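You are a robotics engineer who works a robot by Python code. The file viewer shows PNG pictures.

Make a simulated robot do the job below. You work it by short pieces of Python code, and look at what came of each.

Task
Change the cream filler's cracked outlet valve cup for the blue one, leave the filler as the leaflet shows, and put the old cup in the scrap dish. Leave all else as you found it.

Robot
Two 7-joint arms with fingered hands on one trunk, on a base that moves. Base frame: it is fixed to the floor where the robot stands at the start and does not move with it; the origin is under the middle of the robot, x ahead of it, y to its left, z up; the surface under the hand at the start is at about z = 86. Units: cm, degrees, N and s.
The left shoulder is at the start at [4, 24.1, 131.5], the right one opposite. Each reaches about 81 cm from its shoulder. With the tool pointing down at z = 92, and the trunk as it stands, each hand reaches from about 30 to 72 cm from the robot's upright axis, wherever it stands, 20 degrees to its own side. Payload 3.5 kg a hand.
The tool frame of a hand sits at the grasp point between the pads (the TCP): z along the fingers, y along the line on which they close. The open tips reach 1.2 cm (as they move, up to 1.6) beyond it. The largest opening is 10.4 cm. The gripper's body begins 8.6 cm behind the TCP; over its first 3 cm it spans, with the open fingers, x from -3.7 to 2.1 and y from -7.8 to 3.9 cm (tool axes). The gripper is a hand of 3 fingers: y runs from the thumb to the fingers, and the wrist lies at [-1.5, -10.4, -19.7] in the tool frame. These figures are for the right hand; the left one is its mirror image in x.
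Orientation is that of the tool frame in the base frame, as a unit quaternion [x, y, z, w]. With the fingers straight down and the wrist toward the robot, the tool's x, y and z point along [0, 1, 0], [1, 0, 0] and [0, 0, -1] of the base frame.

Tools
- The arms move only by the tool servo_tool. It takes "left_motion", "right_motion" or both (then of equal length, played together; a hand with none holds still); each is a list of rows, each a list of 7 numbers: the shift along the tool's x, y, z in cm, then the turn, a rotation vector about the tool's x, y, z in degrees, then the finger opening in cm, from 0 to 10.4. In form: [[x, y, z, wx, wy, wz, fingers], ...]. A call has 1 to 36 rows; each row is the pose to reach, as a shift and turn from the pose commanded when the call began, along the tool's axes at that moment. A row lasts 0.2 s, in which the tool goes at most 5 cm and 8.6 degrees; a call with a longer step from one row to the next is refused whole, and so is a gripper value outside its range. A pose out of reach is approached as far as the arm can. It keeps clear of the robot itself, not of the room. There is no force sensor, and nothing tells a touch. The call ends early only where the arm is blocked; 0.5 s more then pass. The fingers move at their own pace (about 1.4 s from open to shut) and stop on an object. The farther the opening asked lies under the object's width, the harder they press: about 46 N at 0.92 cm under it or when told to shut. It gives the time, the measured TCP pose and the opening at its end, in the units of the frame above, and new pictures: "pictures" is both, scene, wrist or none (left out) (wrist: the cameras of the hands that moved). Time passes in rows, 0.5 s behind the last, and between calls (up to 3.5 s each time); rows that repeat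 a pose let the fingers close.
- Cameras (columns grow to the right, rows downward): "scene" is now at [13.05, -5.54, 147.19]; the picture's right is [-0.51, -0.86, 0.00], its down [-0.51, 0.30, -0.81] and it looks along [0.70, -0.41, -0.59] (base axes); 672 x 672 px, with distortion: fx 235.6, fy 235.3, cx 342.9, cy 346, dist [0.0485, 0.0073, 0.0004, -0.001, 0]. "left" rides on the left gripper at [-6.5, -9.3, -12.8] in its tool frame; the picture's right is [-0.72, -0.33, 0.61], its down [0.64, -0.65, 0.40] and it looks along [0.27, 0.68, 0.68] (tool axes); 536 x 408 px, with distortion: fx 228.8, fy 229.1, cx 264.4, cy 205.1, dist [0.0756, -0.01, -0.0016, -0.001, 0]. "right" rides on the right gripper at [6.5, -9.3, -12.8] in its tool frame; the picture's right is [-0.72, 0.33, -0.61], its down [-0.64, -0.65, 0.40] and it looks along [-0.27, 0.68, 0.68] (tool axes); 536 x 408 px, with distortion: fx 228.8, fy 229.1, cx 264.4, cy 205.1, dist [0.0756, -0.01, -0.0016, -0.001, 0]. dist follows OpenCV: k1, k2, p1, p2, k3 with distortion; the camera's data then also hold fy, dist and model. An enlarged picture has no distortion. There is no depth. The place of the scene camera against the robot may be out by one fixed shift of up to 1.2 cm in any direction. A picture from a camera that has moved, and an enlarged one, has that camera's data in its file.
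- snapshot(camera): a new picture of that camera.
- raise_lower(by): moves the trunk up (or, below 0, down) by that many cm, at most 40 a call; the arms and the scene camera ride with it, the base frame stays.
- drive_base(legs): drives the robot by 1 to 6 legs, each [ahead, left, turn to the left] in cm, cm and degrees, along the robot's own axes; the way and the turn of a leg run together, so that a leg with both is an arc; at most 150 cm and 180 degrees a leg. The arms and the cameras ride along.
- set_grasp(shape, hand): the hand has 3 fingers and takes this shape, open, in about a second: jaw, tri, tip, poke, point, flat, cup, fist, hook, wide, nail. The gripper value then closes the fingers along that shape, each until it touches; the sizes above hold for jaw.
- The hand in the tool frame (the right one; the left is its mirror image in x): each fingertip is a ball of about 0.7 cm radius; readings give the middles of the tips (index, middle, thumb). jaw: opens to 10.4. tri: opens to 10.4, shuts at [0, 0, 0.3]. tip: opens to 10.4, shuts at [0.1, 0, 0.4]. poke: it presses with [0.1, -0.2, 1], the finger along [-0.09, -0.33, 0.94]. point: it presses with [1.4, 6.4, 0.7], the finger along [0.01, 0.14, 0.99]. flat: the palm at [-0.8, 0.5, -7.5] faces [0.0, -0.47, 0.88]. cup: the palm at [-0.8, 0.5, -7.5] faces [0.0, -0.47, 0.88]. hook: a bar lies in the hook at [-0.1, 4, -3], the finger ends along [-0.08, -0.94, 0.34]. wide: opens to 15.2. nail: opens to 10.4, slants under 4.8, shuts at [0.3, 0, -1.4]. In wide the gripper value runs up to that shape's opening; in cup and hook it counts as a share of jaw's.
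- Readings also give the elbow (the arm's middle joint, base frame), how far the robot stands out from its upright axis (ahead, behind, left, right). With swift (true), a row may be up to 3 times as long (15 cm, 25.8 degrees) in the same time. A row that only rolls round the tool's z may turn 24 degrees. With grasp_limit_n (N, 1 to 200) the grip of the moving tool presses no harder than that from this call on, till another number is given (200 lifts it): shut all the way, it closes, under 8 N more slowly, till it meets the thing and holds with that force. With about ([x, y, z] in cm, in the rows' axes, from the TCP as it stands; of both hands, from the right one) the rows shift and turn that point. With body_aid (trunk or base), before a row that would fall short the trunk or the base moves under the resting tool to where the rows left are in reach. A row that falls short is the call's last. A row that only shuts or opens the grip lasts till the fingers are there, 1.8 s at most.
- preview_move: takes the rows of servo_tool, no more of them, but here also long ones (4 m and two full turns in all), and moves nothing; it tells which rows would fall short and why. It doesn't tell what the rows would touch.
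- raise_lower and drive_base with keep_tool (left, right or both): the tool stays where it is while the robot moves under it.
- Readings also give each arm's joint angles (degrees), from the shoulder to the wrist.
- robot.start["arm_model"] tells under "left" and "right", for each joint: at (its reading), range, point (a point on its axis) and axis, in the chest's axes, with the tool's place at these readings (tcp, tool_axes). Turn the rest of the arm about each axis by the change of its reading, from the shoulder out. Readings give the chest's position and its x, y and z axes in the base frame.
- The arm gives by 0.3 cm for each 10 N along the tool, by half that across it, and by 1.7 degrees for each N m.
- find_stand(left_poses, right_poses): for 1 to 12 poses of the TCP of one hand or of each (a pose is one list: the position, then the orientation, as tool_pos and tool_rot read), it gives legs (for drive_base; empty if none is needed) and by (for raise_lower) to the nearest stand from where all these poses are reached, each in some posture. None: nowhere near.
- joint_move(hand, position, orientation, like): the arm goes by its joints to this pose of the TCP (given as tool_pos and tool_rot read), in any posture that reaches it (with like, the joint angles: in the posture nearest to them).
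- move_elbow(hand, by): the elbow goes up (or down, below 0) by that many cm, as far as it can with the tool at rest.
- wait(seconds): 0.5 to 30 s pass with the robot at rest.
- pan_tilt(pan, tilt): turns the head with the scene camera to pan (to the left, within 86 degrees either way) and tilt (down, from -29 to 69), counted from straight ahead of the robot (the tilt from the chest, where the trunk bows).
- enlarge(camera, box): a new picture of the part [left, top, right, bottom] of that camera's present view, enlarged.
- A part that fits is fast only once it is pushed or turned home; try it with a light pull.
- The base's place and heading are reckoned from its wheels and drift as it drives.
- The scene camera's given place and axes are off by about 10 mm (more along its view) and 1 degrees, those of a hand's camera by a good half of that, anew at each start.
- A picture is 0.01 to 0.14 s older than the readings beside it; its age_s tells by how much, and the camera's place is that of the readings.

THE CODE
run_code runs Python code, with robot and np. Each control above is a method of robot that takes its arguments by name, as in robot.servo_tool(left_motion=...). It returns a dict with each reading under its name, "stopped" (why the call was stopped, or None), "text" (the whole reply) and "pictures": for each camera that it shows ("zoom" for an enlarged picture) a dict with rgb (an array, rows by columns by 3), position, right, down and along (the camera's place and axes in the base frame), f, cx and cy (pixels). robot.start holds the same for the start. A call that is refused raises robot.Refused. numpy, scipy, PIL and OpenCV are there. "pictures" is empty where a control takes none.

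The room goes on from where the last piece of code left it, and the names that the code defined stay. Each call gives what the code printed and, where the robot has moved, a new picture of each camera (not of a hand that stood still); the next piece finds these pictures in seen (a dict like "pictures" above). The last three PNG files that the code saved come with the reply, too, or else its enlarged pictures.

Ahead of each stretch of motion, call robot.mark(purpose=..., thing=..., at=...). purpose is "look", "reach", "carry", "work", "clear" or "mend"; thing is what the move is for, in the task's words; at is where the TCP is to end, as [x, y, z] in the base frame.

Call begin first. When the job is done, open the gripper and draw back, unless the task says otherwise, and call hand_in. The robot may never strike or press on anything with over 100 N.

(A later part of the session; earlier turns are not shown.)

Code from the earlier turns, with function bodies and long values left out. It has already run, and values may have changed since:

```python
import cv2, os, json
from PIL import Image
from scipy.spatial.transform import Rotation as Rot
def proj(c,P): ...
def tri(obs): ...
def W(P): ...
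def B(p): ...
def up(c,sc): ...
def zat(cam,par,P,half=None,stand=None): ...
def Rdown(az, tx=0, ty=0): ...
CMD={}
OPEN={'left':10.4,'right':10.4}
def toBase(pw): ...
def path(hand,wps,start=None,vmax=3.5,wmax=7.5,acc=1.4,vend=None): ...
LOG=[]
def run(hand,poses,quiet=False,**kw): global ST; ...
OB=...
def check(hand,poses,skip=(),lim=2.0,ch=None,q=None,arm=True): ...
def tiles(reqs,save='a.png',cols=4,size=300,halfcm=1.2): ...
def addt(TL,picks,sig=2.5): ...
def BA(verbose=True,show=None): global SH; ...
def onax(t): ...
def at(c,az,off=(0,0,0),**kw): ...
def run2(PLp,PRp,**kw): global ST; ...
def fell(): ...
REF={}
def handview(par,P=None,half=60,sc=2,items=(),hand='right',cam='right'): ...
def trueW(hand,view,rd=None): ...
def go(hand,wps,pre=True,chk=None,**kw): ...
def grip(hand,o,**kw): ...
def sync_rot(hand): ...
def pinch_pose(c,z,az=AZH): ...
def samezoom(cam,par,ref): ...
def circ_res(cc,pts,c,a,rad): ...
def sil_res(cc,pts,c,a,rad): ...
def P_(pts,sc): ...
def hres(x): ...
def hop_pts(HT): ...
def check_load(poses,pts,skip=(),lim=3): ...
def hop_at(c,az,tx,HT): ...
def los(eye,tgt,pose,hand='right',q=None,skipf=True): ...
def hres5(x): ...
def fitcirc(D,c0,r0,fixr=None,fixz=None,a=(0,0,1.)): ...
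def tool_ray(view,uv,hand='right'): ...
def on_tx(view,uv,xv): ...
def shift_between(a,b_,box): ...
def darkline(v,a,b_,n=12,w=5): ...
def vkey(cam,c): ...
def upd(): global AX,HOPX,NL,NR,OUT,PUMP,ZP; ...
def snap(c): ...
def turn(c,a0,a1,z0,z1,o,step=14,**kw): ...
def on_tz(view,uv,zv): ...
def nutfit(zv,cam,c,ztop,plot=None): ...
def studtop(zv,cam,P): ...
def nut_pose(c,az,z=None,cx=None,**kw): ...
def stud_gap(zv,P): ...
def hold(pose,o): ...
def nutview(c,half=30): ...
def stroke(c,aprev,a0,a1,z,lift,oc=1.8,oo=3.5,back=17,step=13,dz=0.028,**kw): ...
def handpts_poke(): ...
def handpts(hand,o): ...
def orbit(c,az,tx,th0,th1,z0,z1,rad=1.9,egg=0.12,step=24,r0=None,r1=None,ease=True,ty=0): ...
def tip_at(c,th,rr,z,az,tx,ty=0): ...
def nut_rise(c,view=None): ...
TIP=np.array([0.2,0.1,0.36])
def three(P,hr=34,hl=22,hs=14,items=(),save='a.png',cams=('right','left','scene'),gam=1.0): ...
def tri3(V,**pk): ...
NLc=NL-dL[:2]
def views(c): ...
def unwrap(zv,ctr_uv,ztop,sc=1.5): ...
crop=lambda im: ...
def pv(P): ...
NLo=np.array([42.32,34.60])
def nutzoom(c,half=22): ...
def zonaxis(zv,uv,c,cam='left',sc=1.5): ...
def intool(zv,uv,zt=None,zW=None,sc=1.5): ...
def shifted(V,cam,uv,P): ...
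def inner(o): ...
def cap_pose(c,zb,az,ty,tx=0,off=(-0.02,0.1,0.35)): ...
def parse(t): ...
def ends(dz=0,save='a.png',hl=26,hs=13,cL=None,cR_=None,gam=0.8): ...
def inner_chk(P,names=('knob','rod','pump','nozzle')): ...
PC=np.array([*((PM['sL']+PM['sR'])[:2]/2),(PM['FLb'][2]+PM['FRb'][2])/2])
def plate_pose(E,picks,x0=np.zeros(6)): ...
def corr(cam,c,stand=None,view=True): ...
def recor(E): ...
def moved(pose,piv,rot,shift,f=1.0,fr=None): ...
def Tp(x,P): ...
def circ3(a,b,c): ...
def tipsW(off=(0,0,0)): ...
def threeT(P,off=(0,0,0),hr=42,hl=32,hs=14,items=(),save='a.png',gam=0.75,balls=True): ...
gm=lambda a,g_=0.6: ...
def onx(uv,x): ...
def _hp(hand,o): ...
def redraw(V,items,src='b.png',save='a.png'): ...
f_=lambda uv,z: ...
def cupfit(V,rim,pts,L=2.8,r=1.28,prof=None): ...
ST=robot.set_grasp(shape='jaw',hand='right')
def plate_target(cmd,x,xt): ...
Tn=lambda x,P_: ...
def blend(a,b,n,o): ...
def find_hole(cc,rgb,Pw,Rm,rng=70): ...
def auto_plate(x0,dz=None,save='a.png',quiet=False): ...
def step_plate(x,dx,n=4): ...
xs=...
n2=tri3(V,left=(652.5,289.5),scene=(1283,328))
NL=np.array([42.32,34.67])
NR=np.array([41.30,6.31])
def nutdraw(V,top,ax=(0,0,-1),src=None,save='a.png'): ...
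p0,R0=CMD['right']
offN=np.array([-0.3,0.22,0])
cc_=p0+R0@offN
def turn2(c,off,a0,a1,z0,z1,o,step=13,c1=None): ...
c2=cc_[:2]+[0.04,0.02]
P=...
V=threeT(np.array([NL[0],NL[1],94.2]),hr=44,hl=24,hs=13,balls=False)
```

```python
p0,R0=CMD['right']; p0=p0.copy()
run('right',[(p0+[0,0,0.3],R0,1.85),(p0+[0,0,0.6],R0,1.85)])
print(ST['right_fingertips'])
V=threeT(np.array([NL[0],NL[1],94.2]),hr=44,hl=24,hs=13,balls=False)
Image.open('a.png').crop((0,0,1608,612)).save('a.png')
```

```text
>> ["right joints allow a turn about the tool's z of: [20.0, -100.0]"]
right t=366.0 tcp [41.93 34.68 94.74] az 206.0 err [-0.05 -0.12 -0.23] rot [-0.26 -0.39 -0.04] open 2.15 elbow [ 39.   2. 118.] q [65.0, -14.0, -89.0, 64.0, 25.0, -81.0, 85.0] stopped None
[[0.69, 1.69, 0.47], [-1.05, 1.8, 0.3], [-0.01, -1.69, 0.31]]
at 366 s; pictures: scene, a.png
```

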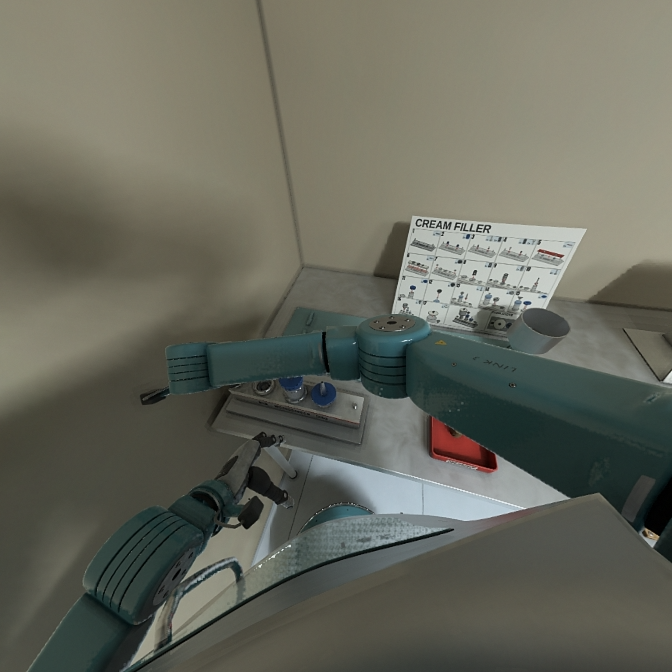

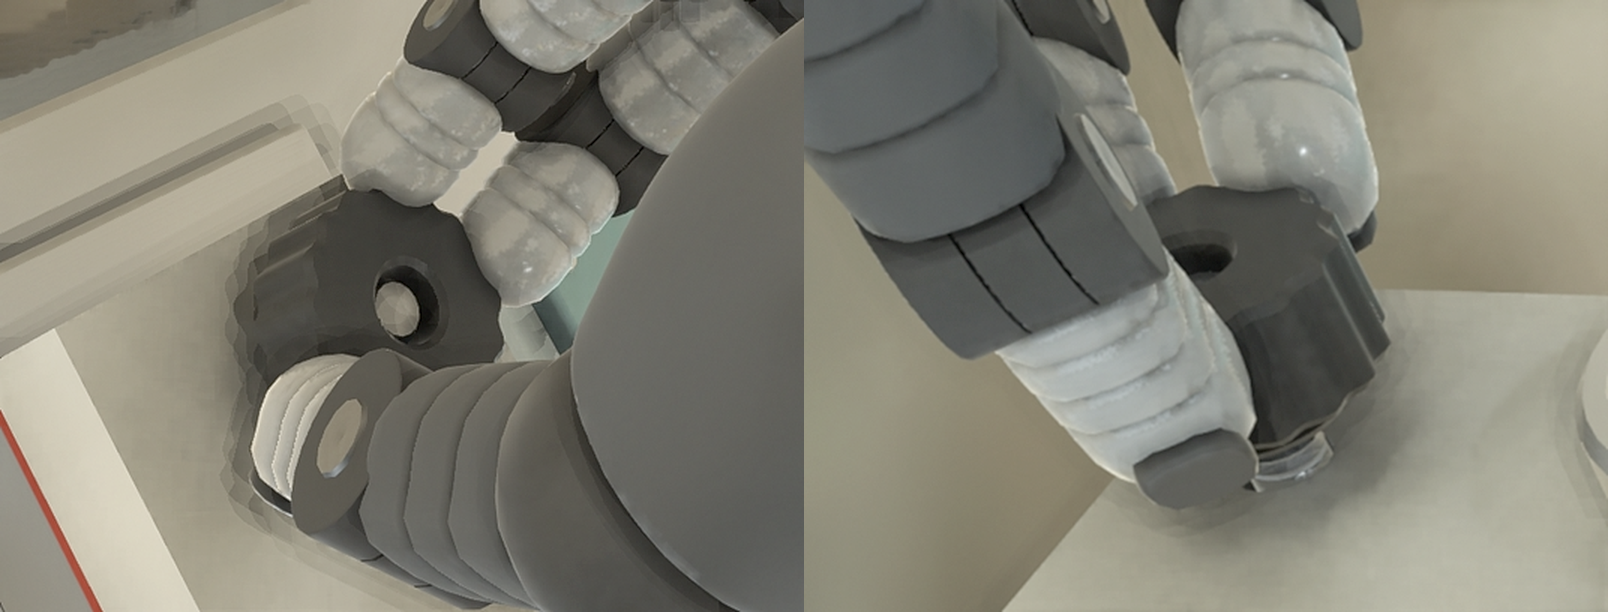

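```python
p0,R0=CMD['right']; p0=p0.copy()
OB['nutL']=('c',NL[0],NL[1],1.35,92,94.62)
w=[dict(p=p0+[0.1,-0.1,1.8],o=3.4,b=0.8,v=1.2),dict(p=[40.3,32.2,ZP+5],R=Rdown(218),o=3.4)]
P=hold((p0+[0.08,-0.08,-0.2],R0),3.3); P+=path('right',w,start=P[-1]); check('right',P,skip=('nutL',)); pv(P)
run('right',P)
ST=robot.set_grasp(shape='poke',hand='right'); OPEN['right']=0
zv=nutzoom(NL); Image.fromarray(up(zv,1.5)).save('a.png')
a=tip_at(NLo,170,2.5,ZP+1.6,218,-3)
w=[dict(p=a['p']+[0,0,1.5],R=a['R'],b=1),dict(p=a['p'],v=1.0)]
P=path('right',w); P+=orbit(NLo,218,-3,170,170-720,ZP+1.6,ZP+1.5,rad=1.52,egg=-0.05,r0=2.5,r1=2.4); check('right',P); pv(P)
```

```text
6 rows; clearances {'body': (1.05, 'fing', 0)} ik err 0.02 end q [67.0, -4.0, -88.0, 83.0, 28.0, -82.0, 79.0]
every row is in reach
right fingertips at the last pose, as now bent (base frame): [[66.6, 2.2, 97.2], [67.0, 0.4, 97.3], [63.5, 0.7, 97.4]]
>> ["right joints allow a turn about the tool's z of: [40.0, -110.0]"]
right t=367.8 tcp [40.18 32.21 97.7 ] az 218.1 err [-0.12  0.01 -0.04] rot [-0.14 -0.08  0.06] open 3.42 elbow [ 42.  -1. 119.] q [68.0, -4.0, -89.0, 83.0, 28.0, -82.0, 80.0] stopped None
34 rows; clearances {'nutL': (-1.17, 'tip', 31), 'body': (0.76, 'tip', 33), 'wall': (1.37, 'fing', 5), 'neck': (1.95, 'tip', 29)} ik err 0.02 end q [65.0, -9.0, -92.0, 73.0, 23.0, -76.0, 82.0]
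every row is in reach
right fingertips at the last pose, as now bent (base frame): [[66.3, 3.8, 94.1], [65.6, 2.5, 98.7], [65.5, 4.6, 98.1]]
at 369 s; pictures: scene, right, a.png
```

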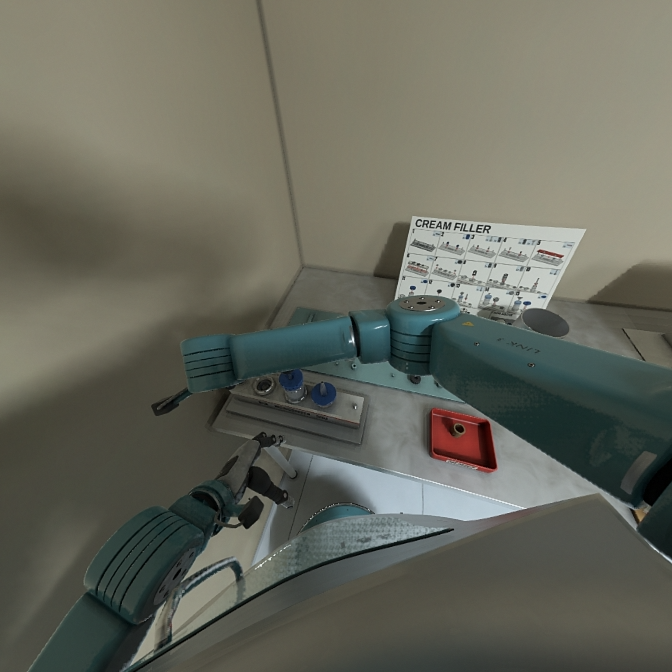

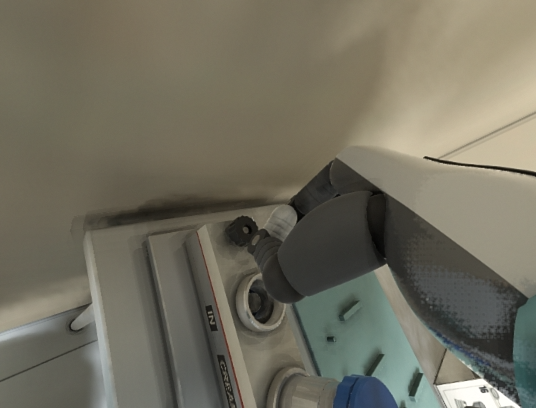

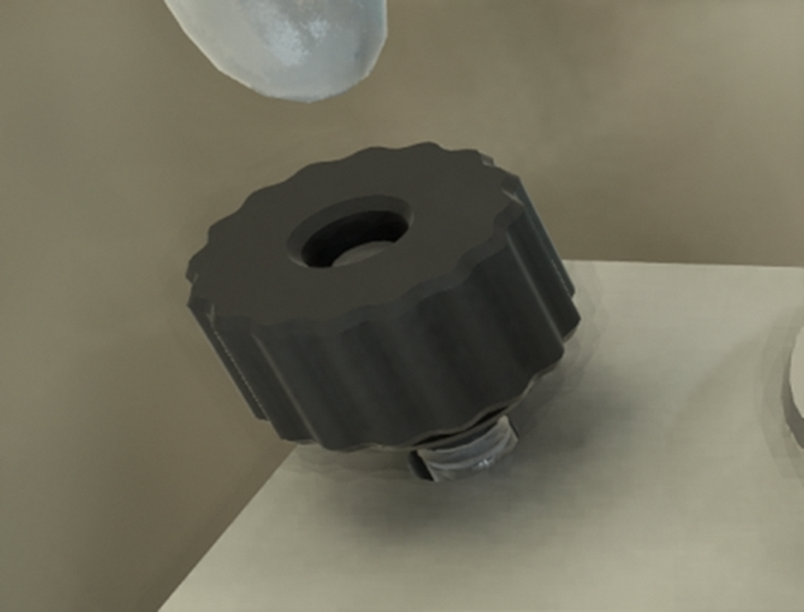

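```python
print(zonaxis(zv,(351,231),NL))
run('right',P)
print(ST['right_fingertips'])
zv=nutzoom(NL); Image.fromarray(up(zv,1.5)).save('a.png')
```

```text
(np.float64(94.59), np.float64(1.6))
>> ["right joints allow a turn about the tool's z of: [30.0, -60.0]"]
right t=376.7 tcp [39.83 34.76 94.42] az 218.0 err [-0.18 -0.02 -0.18] rot [-0.14 -0.3  -0.02] open 0.0 elbow [ 40.   0. 118.] q [64.0, -10.0, -92.0, 73.0, 22.0, -76.0, 81.0] stopped None
[[0.25, -0.12, 0.29], [-0.87, -0.4, -4.64], [0.61, -0.28, -4.03]]
at 377 s; pictures: scene, right, a.png
```

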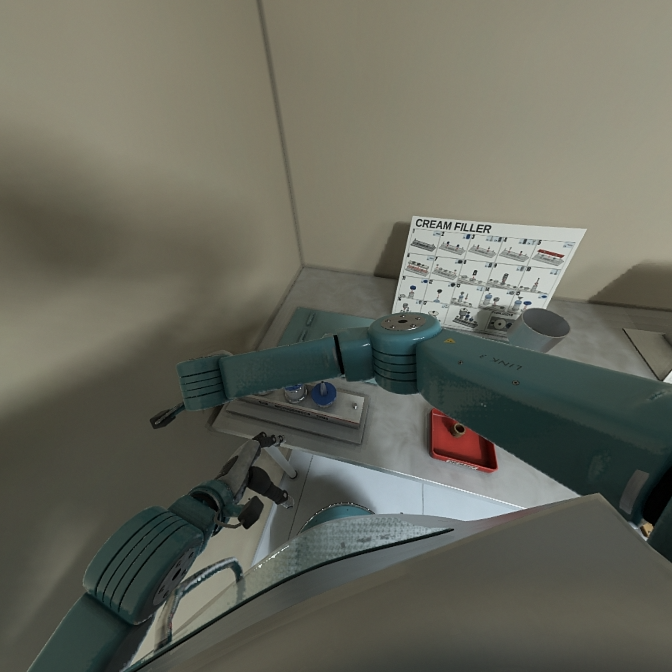

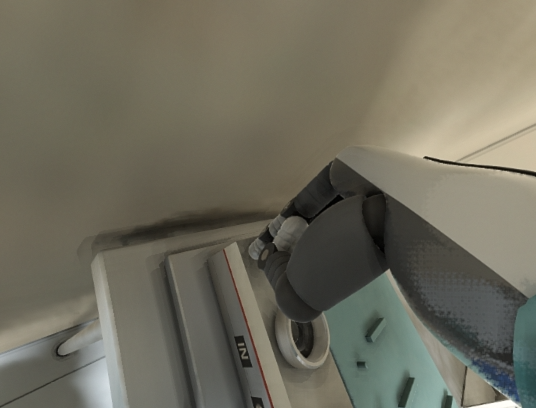

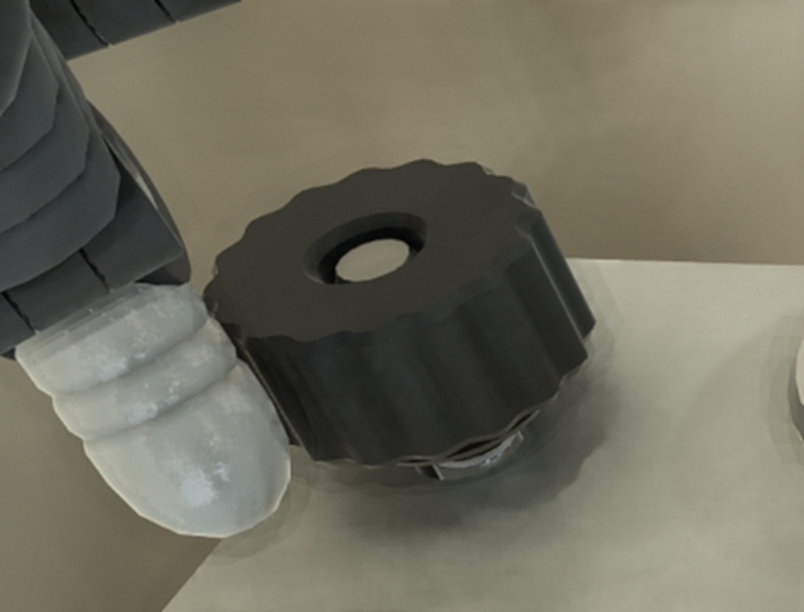

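```python
print(zonaxis(zv,(366,248.5),NL))
r=REF['nutL']; print(type(r), r.keys() if isinstance(r,dict) else len(r))
Image.fromarray(up(r,1.5) if isinstance(r,dict) else r).save('a.png')
```

```text
(np.float64(94.42), np.float64(1.6))
<class 'dict'> dict_keys(['position', 'right', 'down', 'along', 'f', 'cx', 'cy', 'age_s', 'rgb'])
at 377 s; pictures: a.png
```

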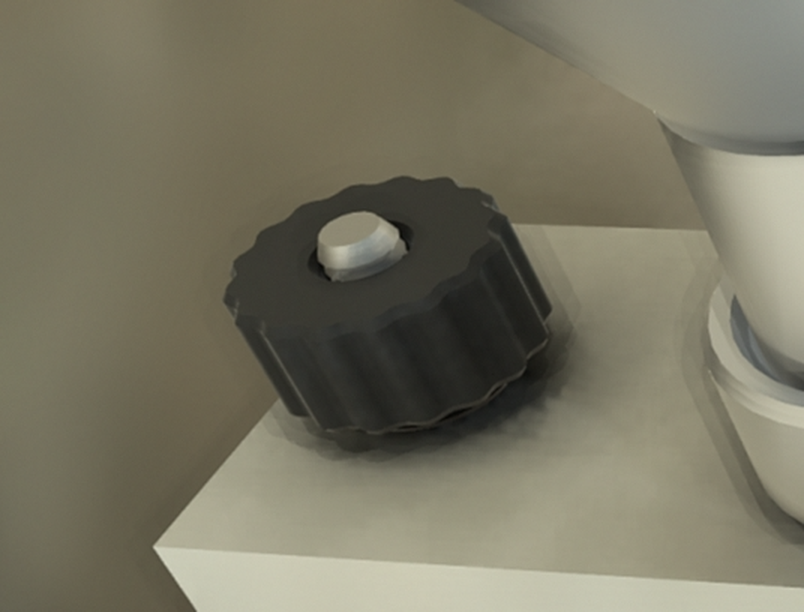

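```python
print(zonaxis(REF['nutL'],(362,250),NL))
P=orbit(NLo,218,-3,170,170-1440,ZP+1.48,ZP+1.15,rad=1.52,egg=-0.05,r0=2.4,r1=2.4); check('right',P,skip=('nutL',))
run('right',P)
zv=nutzoom(NL); Image.fromarray(up(zv,1.5)).save('a.png')
```

```text
(np.float64(94.08), np.float64(3.3))
60 rows; clearances {'body': (0.41, 'tip', 59), 'wall': (1.4, 'fing', 1), 'neck': (1.94, 'tip', 55)} ik err 0.02 end q [64.0, -9.0, -92.0, 73.0, 22.0, -76.0, 81.0]
>> ["right joints allow a turn about the tool's z of: [30.0, -90.0]"]
>> ["right joints allow a turn about the tool's z of: [30.0, -60.0]"]
right t=389.7 tcp [41.94 33.15 94.17] az 216.0 err [ 1.93 -1.64 -0.08] rot [-1.28 -1.74 -2.11] open 0.0 elbow [ 40.  -1. 117.] q [65.0, -8.0, -92.0, 73.0, 21.0, -78.0, 81.0] stopped None
at 390 s; pictures: scene, right, left, a.png
```

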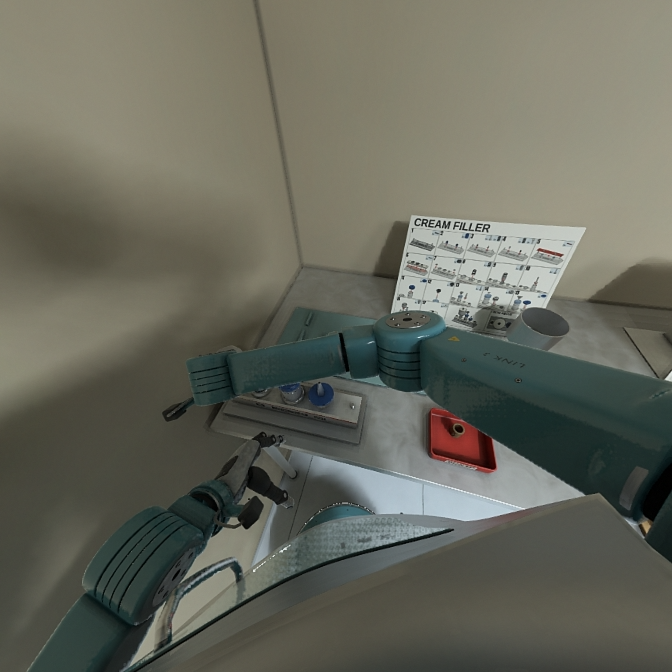

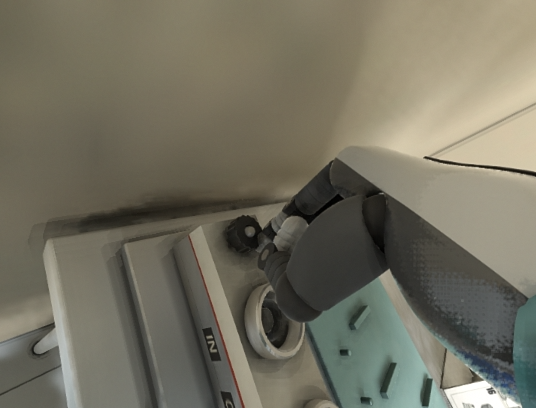

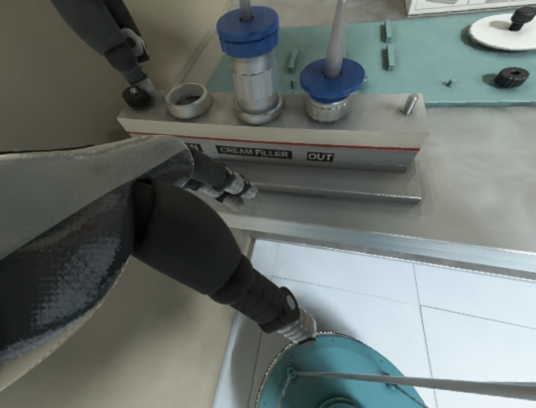

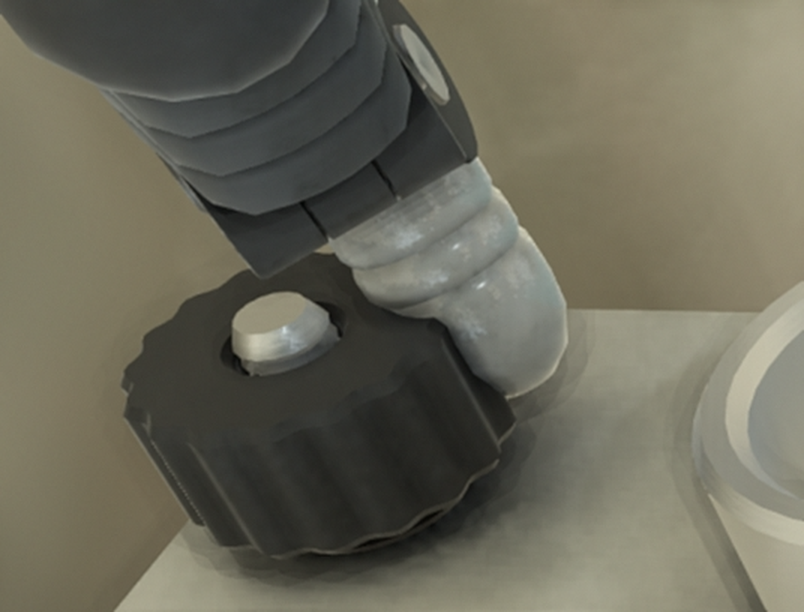

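```python
print(ST['text']); print(LOG[-2])
print(tipsW(), TIP, CMD['right'][0])
```

```text
time_s: 389.7
left_tool_pos: [46.38, -6.82, 92.21]
left_tool_rot: [0.616, 0.736, -0.239, 0.144]
left_opening: 10.37
left_shape: jaw
left_fingertips: [[-0.62, 5.75, 0.27], [1.12, 5.87, 0.36], [0.02, -5.88, 0.17]]
left_joint angles: [-16.8, 22.5, -32.7, 137.2, 4.8, -69.2, 57.7]
left_elbow: [15.4, 20.14, 104.16]
right_tool_pos: [67.11, 1.22, 94.17]
right_tool_rot: [0.633, 0.774, 0.013, 0.034]
right_opening: 0.0
right_shape: poke
right_fingertips: [[0.12, 0.83, 0.45], [-0.87, -0.4, -4.64], [0.61, -0.28, -4.03]]
right_joint angles: [64.6, -8.0, -92.0, 73.4, 21.4, -77.9, 81.3]
right_elbow: [51.56, -28.98, 117.46]
right joints allow a turn about the tool's z of: [30.0, -60.0]
trunk travel left (down, up): [-41.1, 34.3]
robot x, y, heading: [20.7, -13.7, 3.7]
stands out: [51.2, 24.0, 40.9, 30.5]
chest position: [23.07, -14.09, 131.59]
chest axes: [[0.9965, 0.0623, -0.0563], [-0.0622, 0.9981, 0.0038], [0.0564, -0.0003, 0.9984]]
head pan, tilt: [-15.0, 52.0]
time_s: 384.4
left_tool_pos: [46.31, -6.43, 92.15]
left_tool_rot: [0.615, 0.738, -0.24, 0.144]
left_opening: 10.37
left_shape: jaw
left_fingertips: [[-0.62, 5.75, 0.27], [1.12, 5.87, 0.36], [0.02, -5.88, 0.17]]
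left_joint angles: [-16.8, 22.5, -32.7, 137.3, 4.8, -69.3, 57.7]
left_elbow: [15.34, 20.1, 103.77]
right_tool_pos: [69.32, 2.15, 94.29]
right_tool_rot: [0.618, 0.785, 0.021, 0.018]
right_opening: 0.0
right_shape: poke
right_fingertips: [[0.13, 0.57, 0.53], [-0.87, -0.4, -4.64], [0.61, -0.28, -4.03]]
right_joint angles: [66.0, -8.1, -90.9, 68.4, 24.3, -71.1, 77.5]
right_elbow: [52.28, -28.85, 118.0]
right joints allow a turn about the tool's z of: [30.0, -90.0]
trunk travel left (down, up): [-41.1, 34.3]
robot x, y, heading: [20.7, -13.69, 3.7]
stands out: [53.6, 24.0, 41.2, 30.0]
chest position: [23.05, -13.65, 131.63]
chest axes: [[0.9965, 0.0624, -0.0564], [-0.0625, 0.998, -0.0002], [0.0563, 0.0037, 0.9984]]
head pan, tilt: [-15.0, 52.0]
[[42.57 33.73 93.77]
 [41.79 32.17 98.8 ]
 [41.07 33.45 98.15]] [0.2  0.1  0.36] [40.01 34.78 94.25]
at 390 s; pictures: none, as the robot has not moved
```

```python
robot.mark(purpose='mend',thing='thumb nut',at=list(toBase(np.array([43.6,32.4,96.5]))))
R0=CMD['right'][1]
a=tip_at(NLo,-55,2.7,ZP+1.45,218,-3)
P=[(np.array([42.0,33.1,94.3]),R0,0),(np.array([43.0,32.6,94.45]),R0,0),(a['p'],R0,0),(a['p']+[0,0,0.8],R0,0)]
check('right',P,skip=('nutL',))
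run('right',P)
print(ST['text'])
E=ends(0,save='a.png')
```

```text
4 rows; clearances {'body': (0.47, 'tip', 0), 'neck': (1.78, 'thumb', 2), 'knob': (1.72, 'wrist', 2)} ik err 0.01 end q [66.0, -3.0, -90.0, 78.0, 24.0, -75.0, 79.0]
>> ["right joints allow a turn about the tool's z of: [50.0, -100.0]"]
right t=391.0 tcp [43.85 31.96 95.22] az 218.1 err [-0.04 -0.19 -0.13] rot [-0.   -0.21  0.07] open 0.0 elbow [ 43.  -3. 118.] q [66.0, -2.0, -91.0, 79.0, 24.0, -75.0, 79.0] stopped None
time_s: 391.0
left_tool_pos: [46.31, -6.49, 92.18]
left_tool_rot: [0.615, 0.737, -0.24, 0.146]
left_opening: 10.37
left_shape: jaw
left_fingertips: [[-0.62, 5.75, 0.27], [1.12, 5.87, 0.36], [0.02, -5.88, 0.17]]
left_joint angles: [-16.9, 22.6, -32.7, 137.1, 4.8, -69.1, 57.7]
left_elbow: [15.4, 20.14, 104.16]
right_tool_pos: [68.36, -0.65, 95.22]
right_tool_rot: [0.618, 0.785, 0.021, 0.018]
right_opening: 0.0
right_shape: poke
right_fingertips: [[0.23, 0.03, 0.26], [-0.87, -0.4, -4.64], [0.61, -0.28, -4.03]]
right_joint angles: [66.4, -1.8, -90.8, 79.3, 24.1, -75.3, 79.3]
right_elbow: [53.22, -31.93, 118.27]
right joints allow a turn about the tool's z of: [50.0, -100.0]
trunk travel left (down, up): [-41.1, 34.3]
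robot x, y, heading: [20.7, -13.68, 3.7]
stands out: [52.4, 24.0, 41.2, 29.5]
chest position: [22.99, -13.64, 131.62]
chest axes: [[0.9965, 0.0627, -0.0561], [-0.0628, 0.998, 0.0], [0.056, 0.0035, 0.9984]]
head pan, tilt: [-15.0, 52.0]
at 391 s; pictures: scene, right, left, a.png
```

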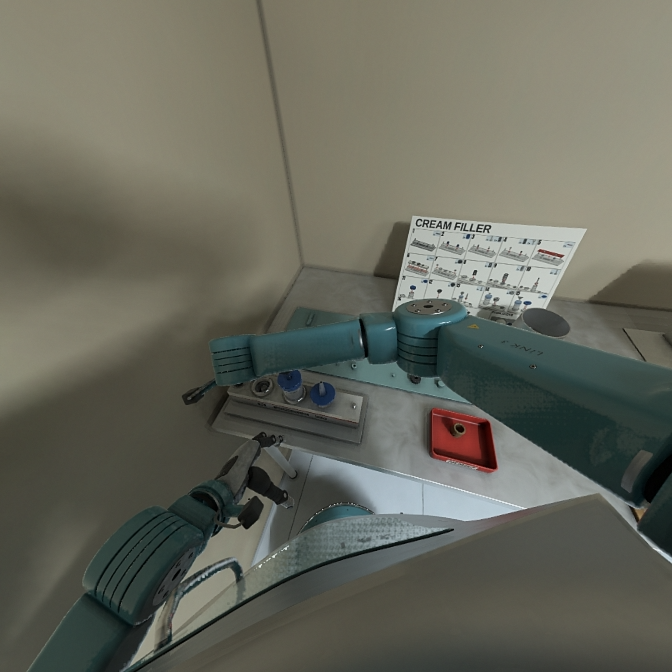

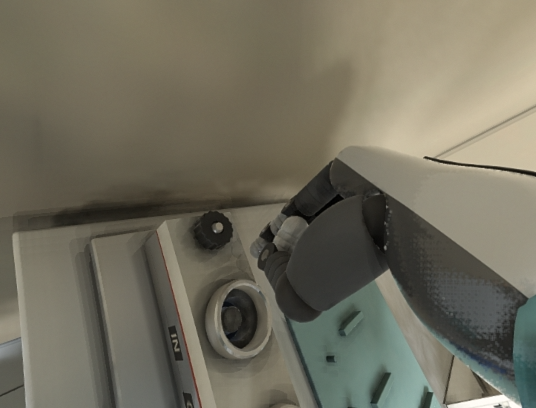

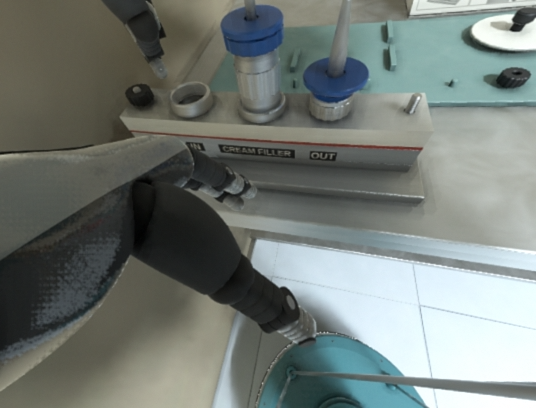

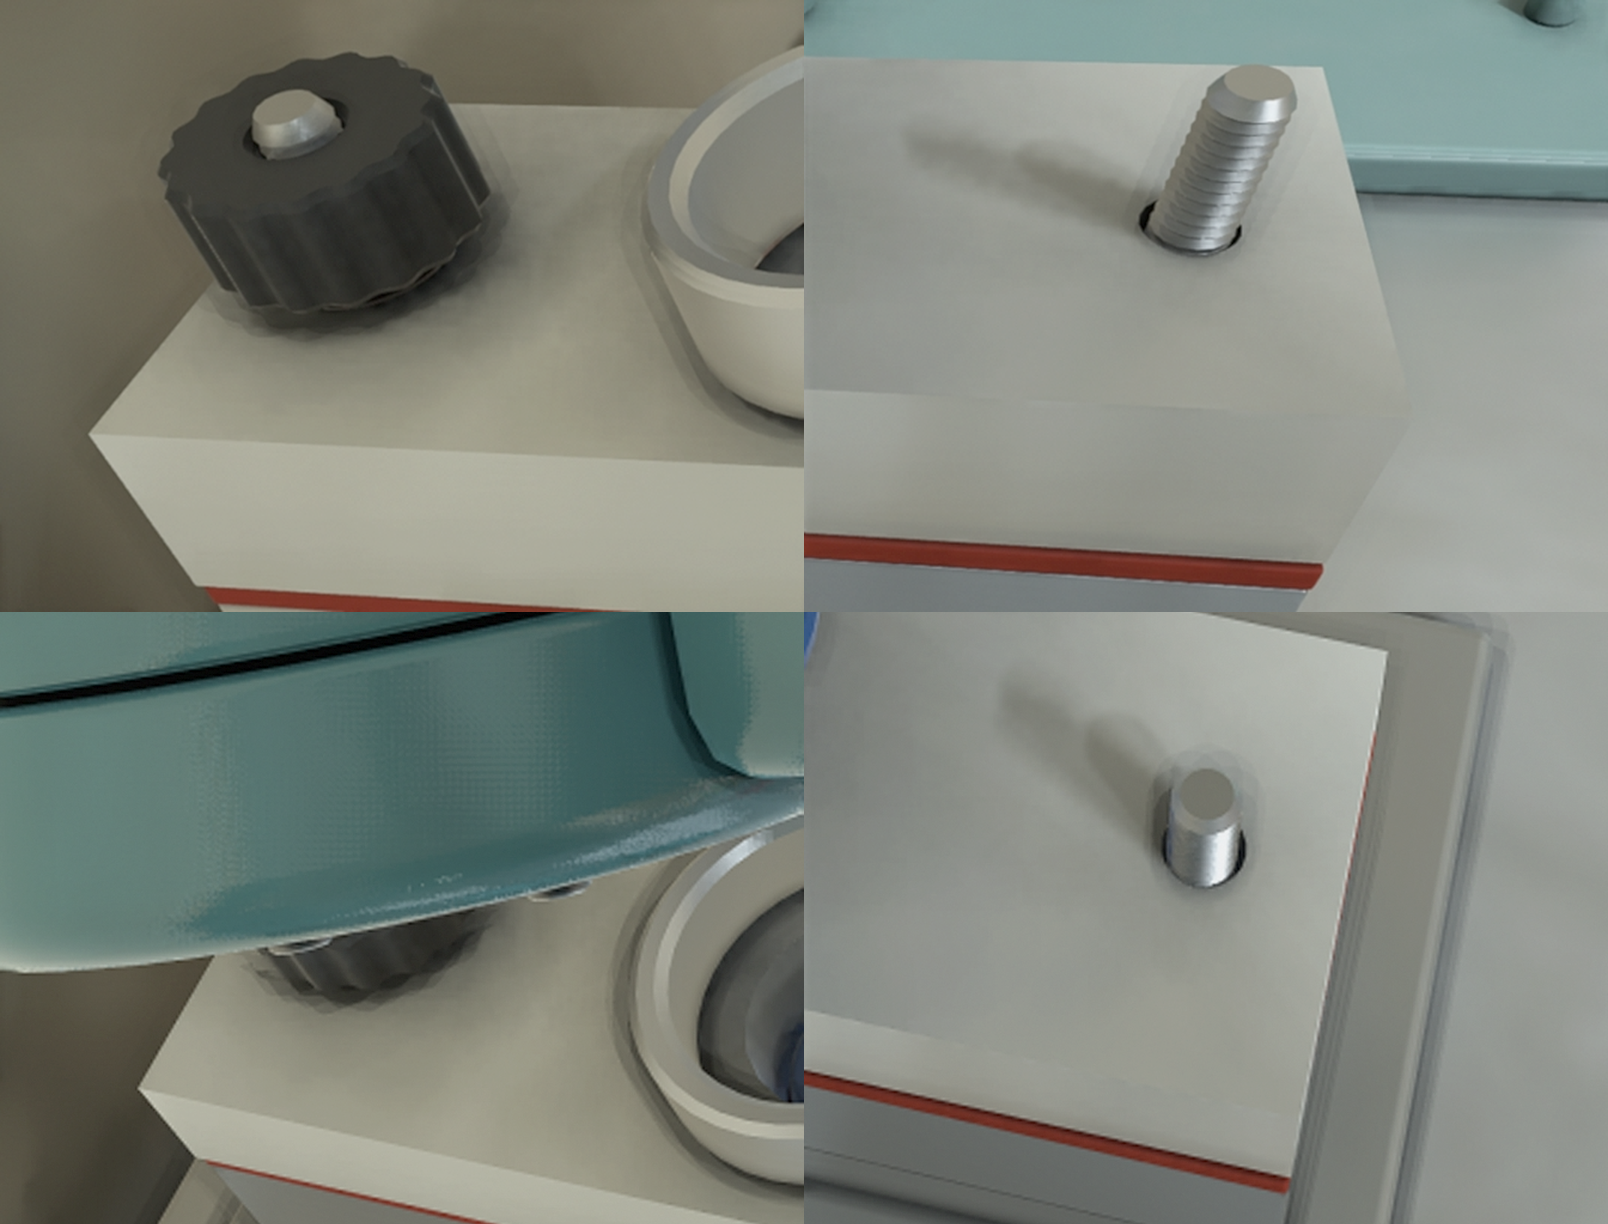

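```python
V=three(np.array([55,-5.2,88.0]),hl=44,hs=20,cams=('left','scene'),gam=0.7,save='b.png')
xs2=plate_pose(E,dict(leftL=dict(FL=(89,434),FLb=(198,585)),leftR=dict(FR=(1411,419),BR=(1323,67),FRb=(1324,565)),sceneL=dict(FL=(137,1088),FLb=(196,1159)),sceneR=dict(BR=(1388,652),FRb=(1288,1178))),np.zeros(6))
P_s,e=tri([(E['leftR'][0],E['leftR'][1]((1255,82))),(E['sceneR'][0],E['sceneR'][1]((1207,793)))]); print(W(P_s),e)
```

```text
shift [-0.16  0.28 -0.01] rot [-0.   -0.29  1.35] rms px 2.0 max 5.2
 hole L lower end vs stud top [-0.5   0.31 -3.37]
 hole R lower end vs stud top [ 0.15  0.2  -3.41]
[41.32  6.56 94.37] [0.0, 0.0]
at 391 s; pictures: b.png
```

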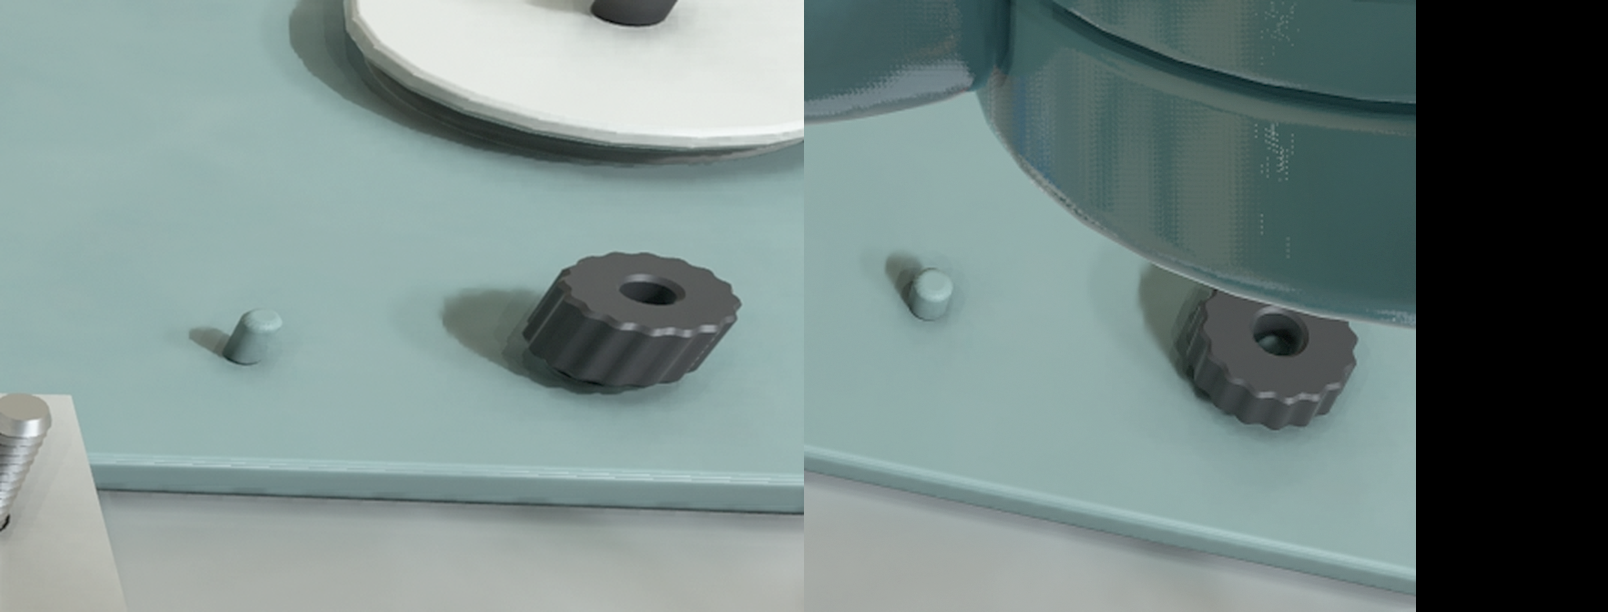

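```python
xs2[[2,3,4]]=0; xs_=xs.copy(); xs_[[2,3,4]]=0
def Dm(P):
    P=np.array(P,float); P3=np.r_[P[:2],PC[2]]
    q=PC+Rot.from_rotvec(np.radians(xs_[3:])).inv().apply(P3-PC-xs_[:3]); q=Tn(xs2,q); out=P.copy(); out[:2]=q[:2]; return out
NL_old,NR_old=NL.copy(),NR.copy(); NL=Dm(NL_old); NR=Dm(NR_old); print(NL,NR)
for k in ('neck','knob','pump','nozzle','disc','union','barrel','rod','nutL','nutR'):
    o=OB[k]; c=Dm(o[1:3]); OB[k]=('c',c[0],c[1])+tuple(o[3:])
OB['nutL']=OB['nutL'][:5]+(94.35,); OB['body']=('b',38.3,45.3,4.8,36.8,86,92.72)
zv=zat('left',snap('left'),B((NL[0],NL[1],93.9)),half=14); 
r=REF['nutL']
def warp_to(zsrc,csrc,zdst,cdst,sc=1.5):
    # resample zsrc so that it shows the same patch round csrc as zdst does round cdst
    A=np.array([[0,0,94.1],[0,1,94.1],[0,0,93.1]])
    ps=proj(corr('left',zsrc),B(A+[*csrc,0])); pd=(proj(corr('left',zdst),B(A+[*cdst,0]))+.5)*sc-.5
    return cv2.warpAffine(zsrc['rgb'],cv2.getAffineTransform(ps.astype('f4'),pd.astype('f4')),(804,612),flags=cv2.INTER_CUBIC)
g_=lambda im:np.clip((im/255.)**0.6*255,0,255).astype(np.uint8)
Image.fromarray(np.hstack([g_(warp_to(r,NL_old,zv,NL)),g_(up(zv,1.5))])).save('a.png')
```

```text
[41.82 34.92] [41.33  6.55]
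at 391 s; pictures: a.png
```

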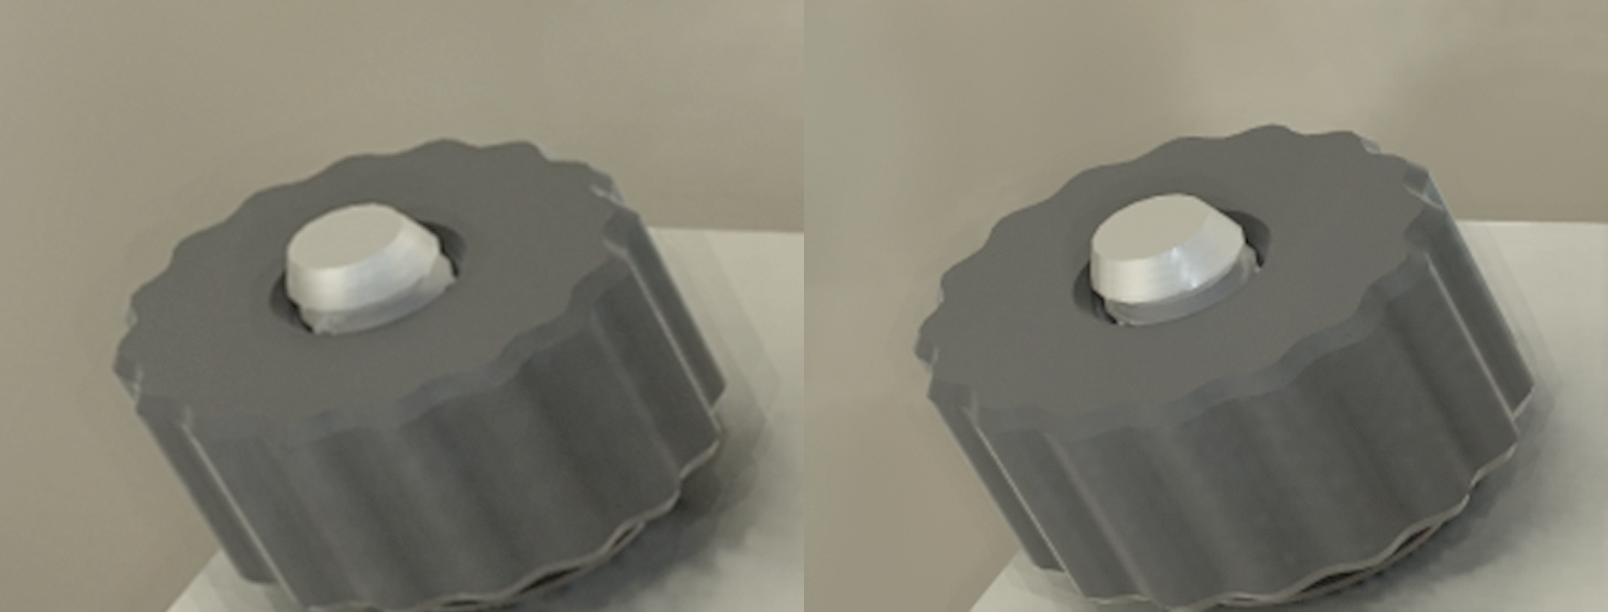

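```python
p0,R0=CMD['right']; p0=p0.copy()
pN=np.array([54.87,-8.31,88.24])
robot.mark(purpose='reach',thing='thumb nut',at=list(toBase(pN)))
w=[dict(p=[45.5,32.5,98.5],R=Rdown(222),b=2),dict(p=[55,24,99],R=Rdown(228),b=5),dict(p=[55.5,0,96],b=4),dict(p=pN+[0,0,4.5])]
go('right',w,chk=())
ST=robot.set_grasp(shape='jaw',hand='right'); OPEN['right']=10.4
P=[(pN+[0,0,z],Rdown(228),3.7) for z in (4.2,3.6,2.9,2.2,1.5,0.9,0.4,0.1)]
check('right',P)
run('right',P)
V=threeT(n2,hr=40,hl=26,hs=14,balls=False)
```

```text
17 rows; clearances {'nutL': (1.92, 'tip', 0)} ik err 0.01 end q [57.0, 77.0, -91.0, 120.0, 31.0, -35.0, 52.0]
>> ["right joints allow a turn about the tool's z of: [130.0, -10.0]"]
right t=394.8 tcp [54.81 -8.44 92.85] az 227.8 err [-0.06 -0.13  0.11] rot [ 0.17 -0.37 -0.24] open 0.0 elbow [ 41. -41. 126.] q [56.0, 77.0, -90.0, 121.0, 30.0, -36.0, 52.0] stopped None
8 rows; clearances {'nutRp': (0.38, 'fing', 7), 'mat': (0.39, 'fing', 7), 'table': (1.09, 'fing', 7)} ik err 0.02 end q [51.0, 72.0, -90.0, 114.0, 23.0, -31.0, 56.0]
>> ["right joints allow a turn about the tool's z of: [140.0, -10.0]"]
right t=398.0 tcp [54.88 -8.38 88.33] az 228.2 err [ 0.01 -0.07 -0.01] rot [ 0.08 -0.24  0.17] open 3.64 elbow [ 42. -39. 123.] q [50.0, 72.0, -90.0, 114.0, 23.0, -32.0, 56.0] stopped None
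at 398 s; pictures: scene, right, a.png
```

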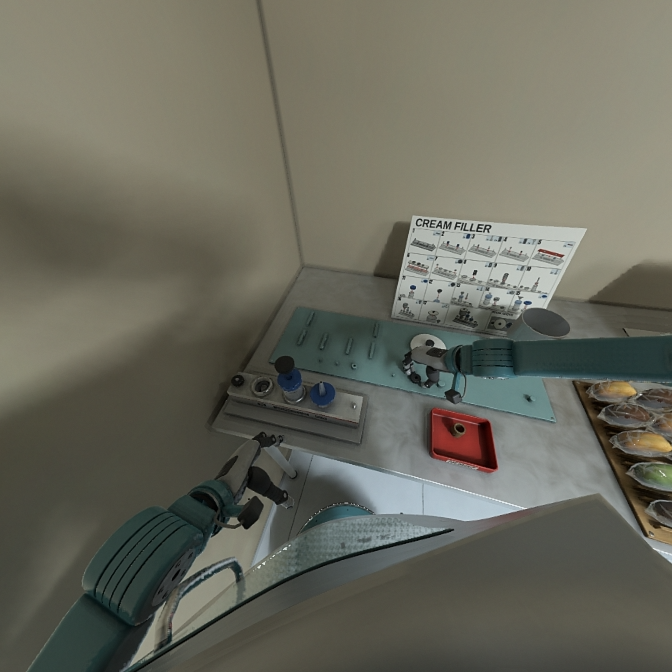

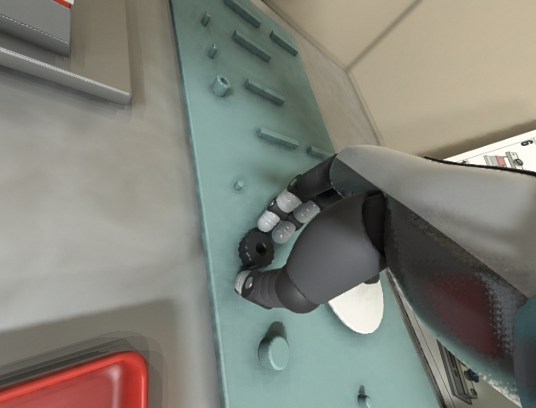

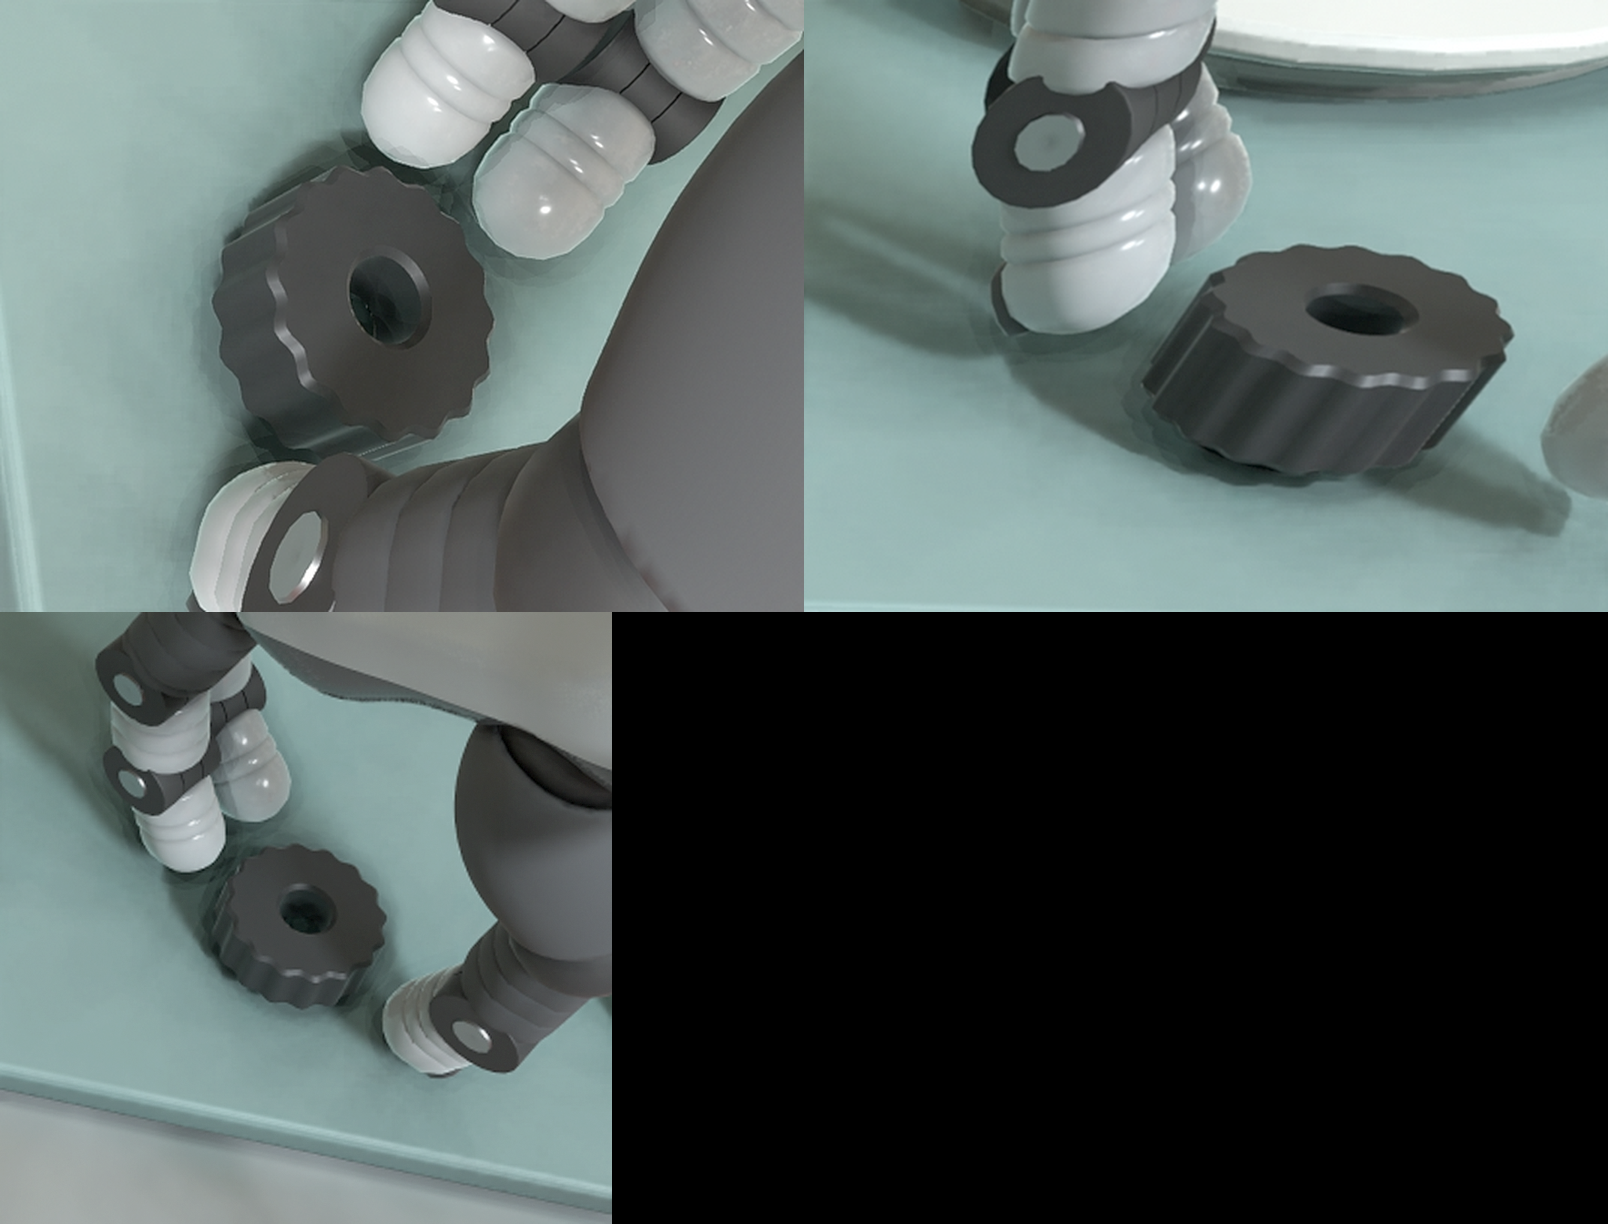

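```python
t_=intool(V['right'][2],(390,297),zW=88.41); print(t_)
p0,R0=CMD['right']; d=R0@np.array([t_[0]-0.15,t_[1]-0.22,0]); p1=p0+d+[0,0,-0.1]; print(p1)
run('right',[(p1,R0,3.1),(p1,R0,1.85),(p1,R0,1.85)])
print(ST['right_fingertips'])
V=threeT(n2,hr=40,hl=26,hs=14,balls=False)
```

```text
[ 0.27  0.22 -0.08]
[54.78 -8.23 88.24]
>> ["right joints allow a turn about the tool's z of: [140.0, -10.0]"]
right t=399.3 tcp [54.8  -8.34 88.33] az 228.2 err [ 0.02 -0.11  0.09] rot [ 0.08 -0.24  0.17] open 2.36 elbow [ 42. -39. 123.] q [50.0, 72.0, -90.0, 114.0, 22.0, -32.0, 57.0] stopped None
[[0.59, 1.85, 0.32], [-1.16, 1.61, 0.35], [0.01, -1.85, 0.15]]
at 399 s; pictures: scene, right, a.png
```

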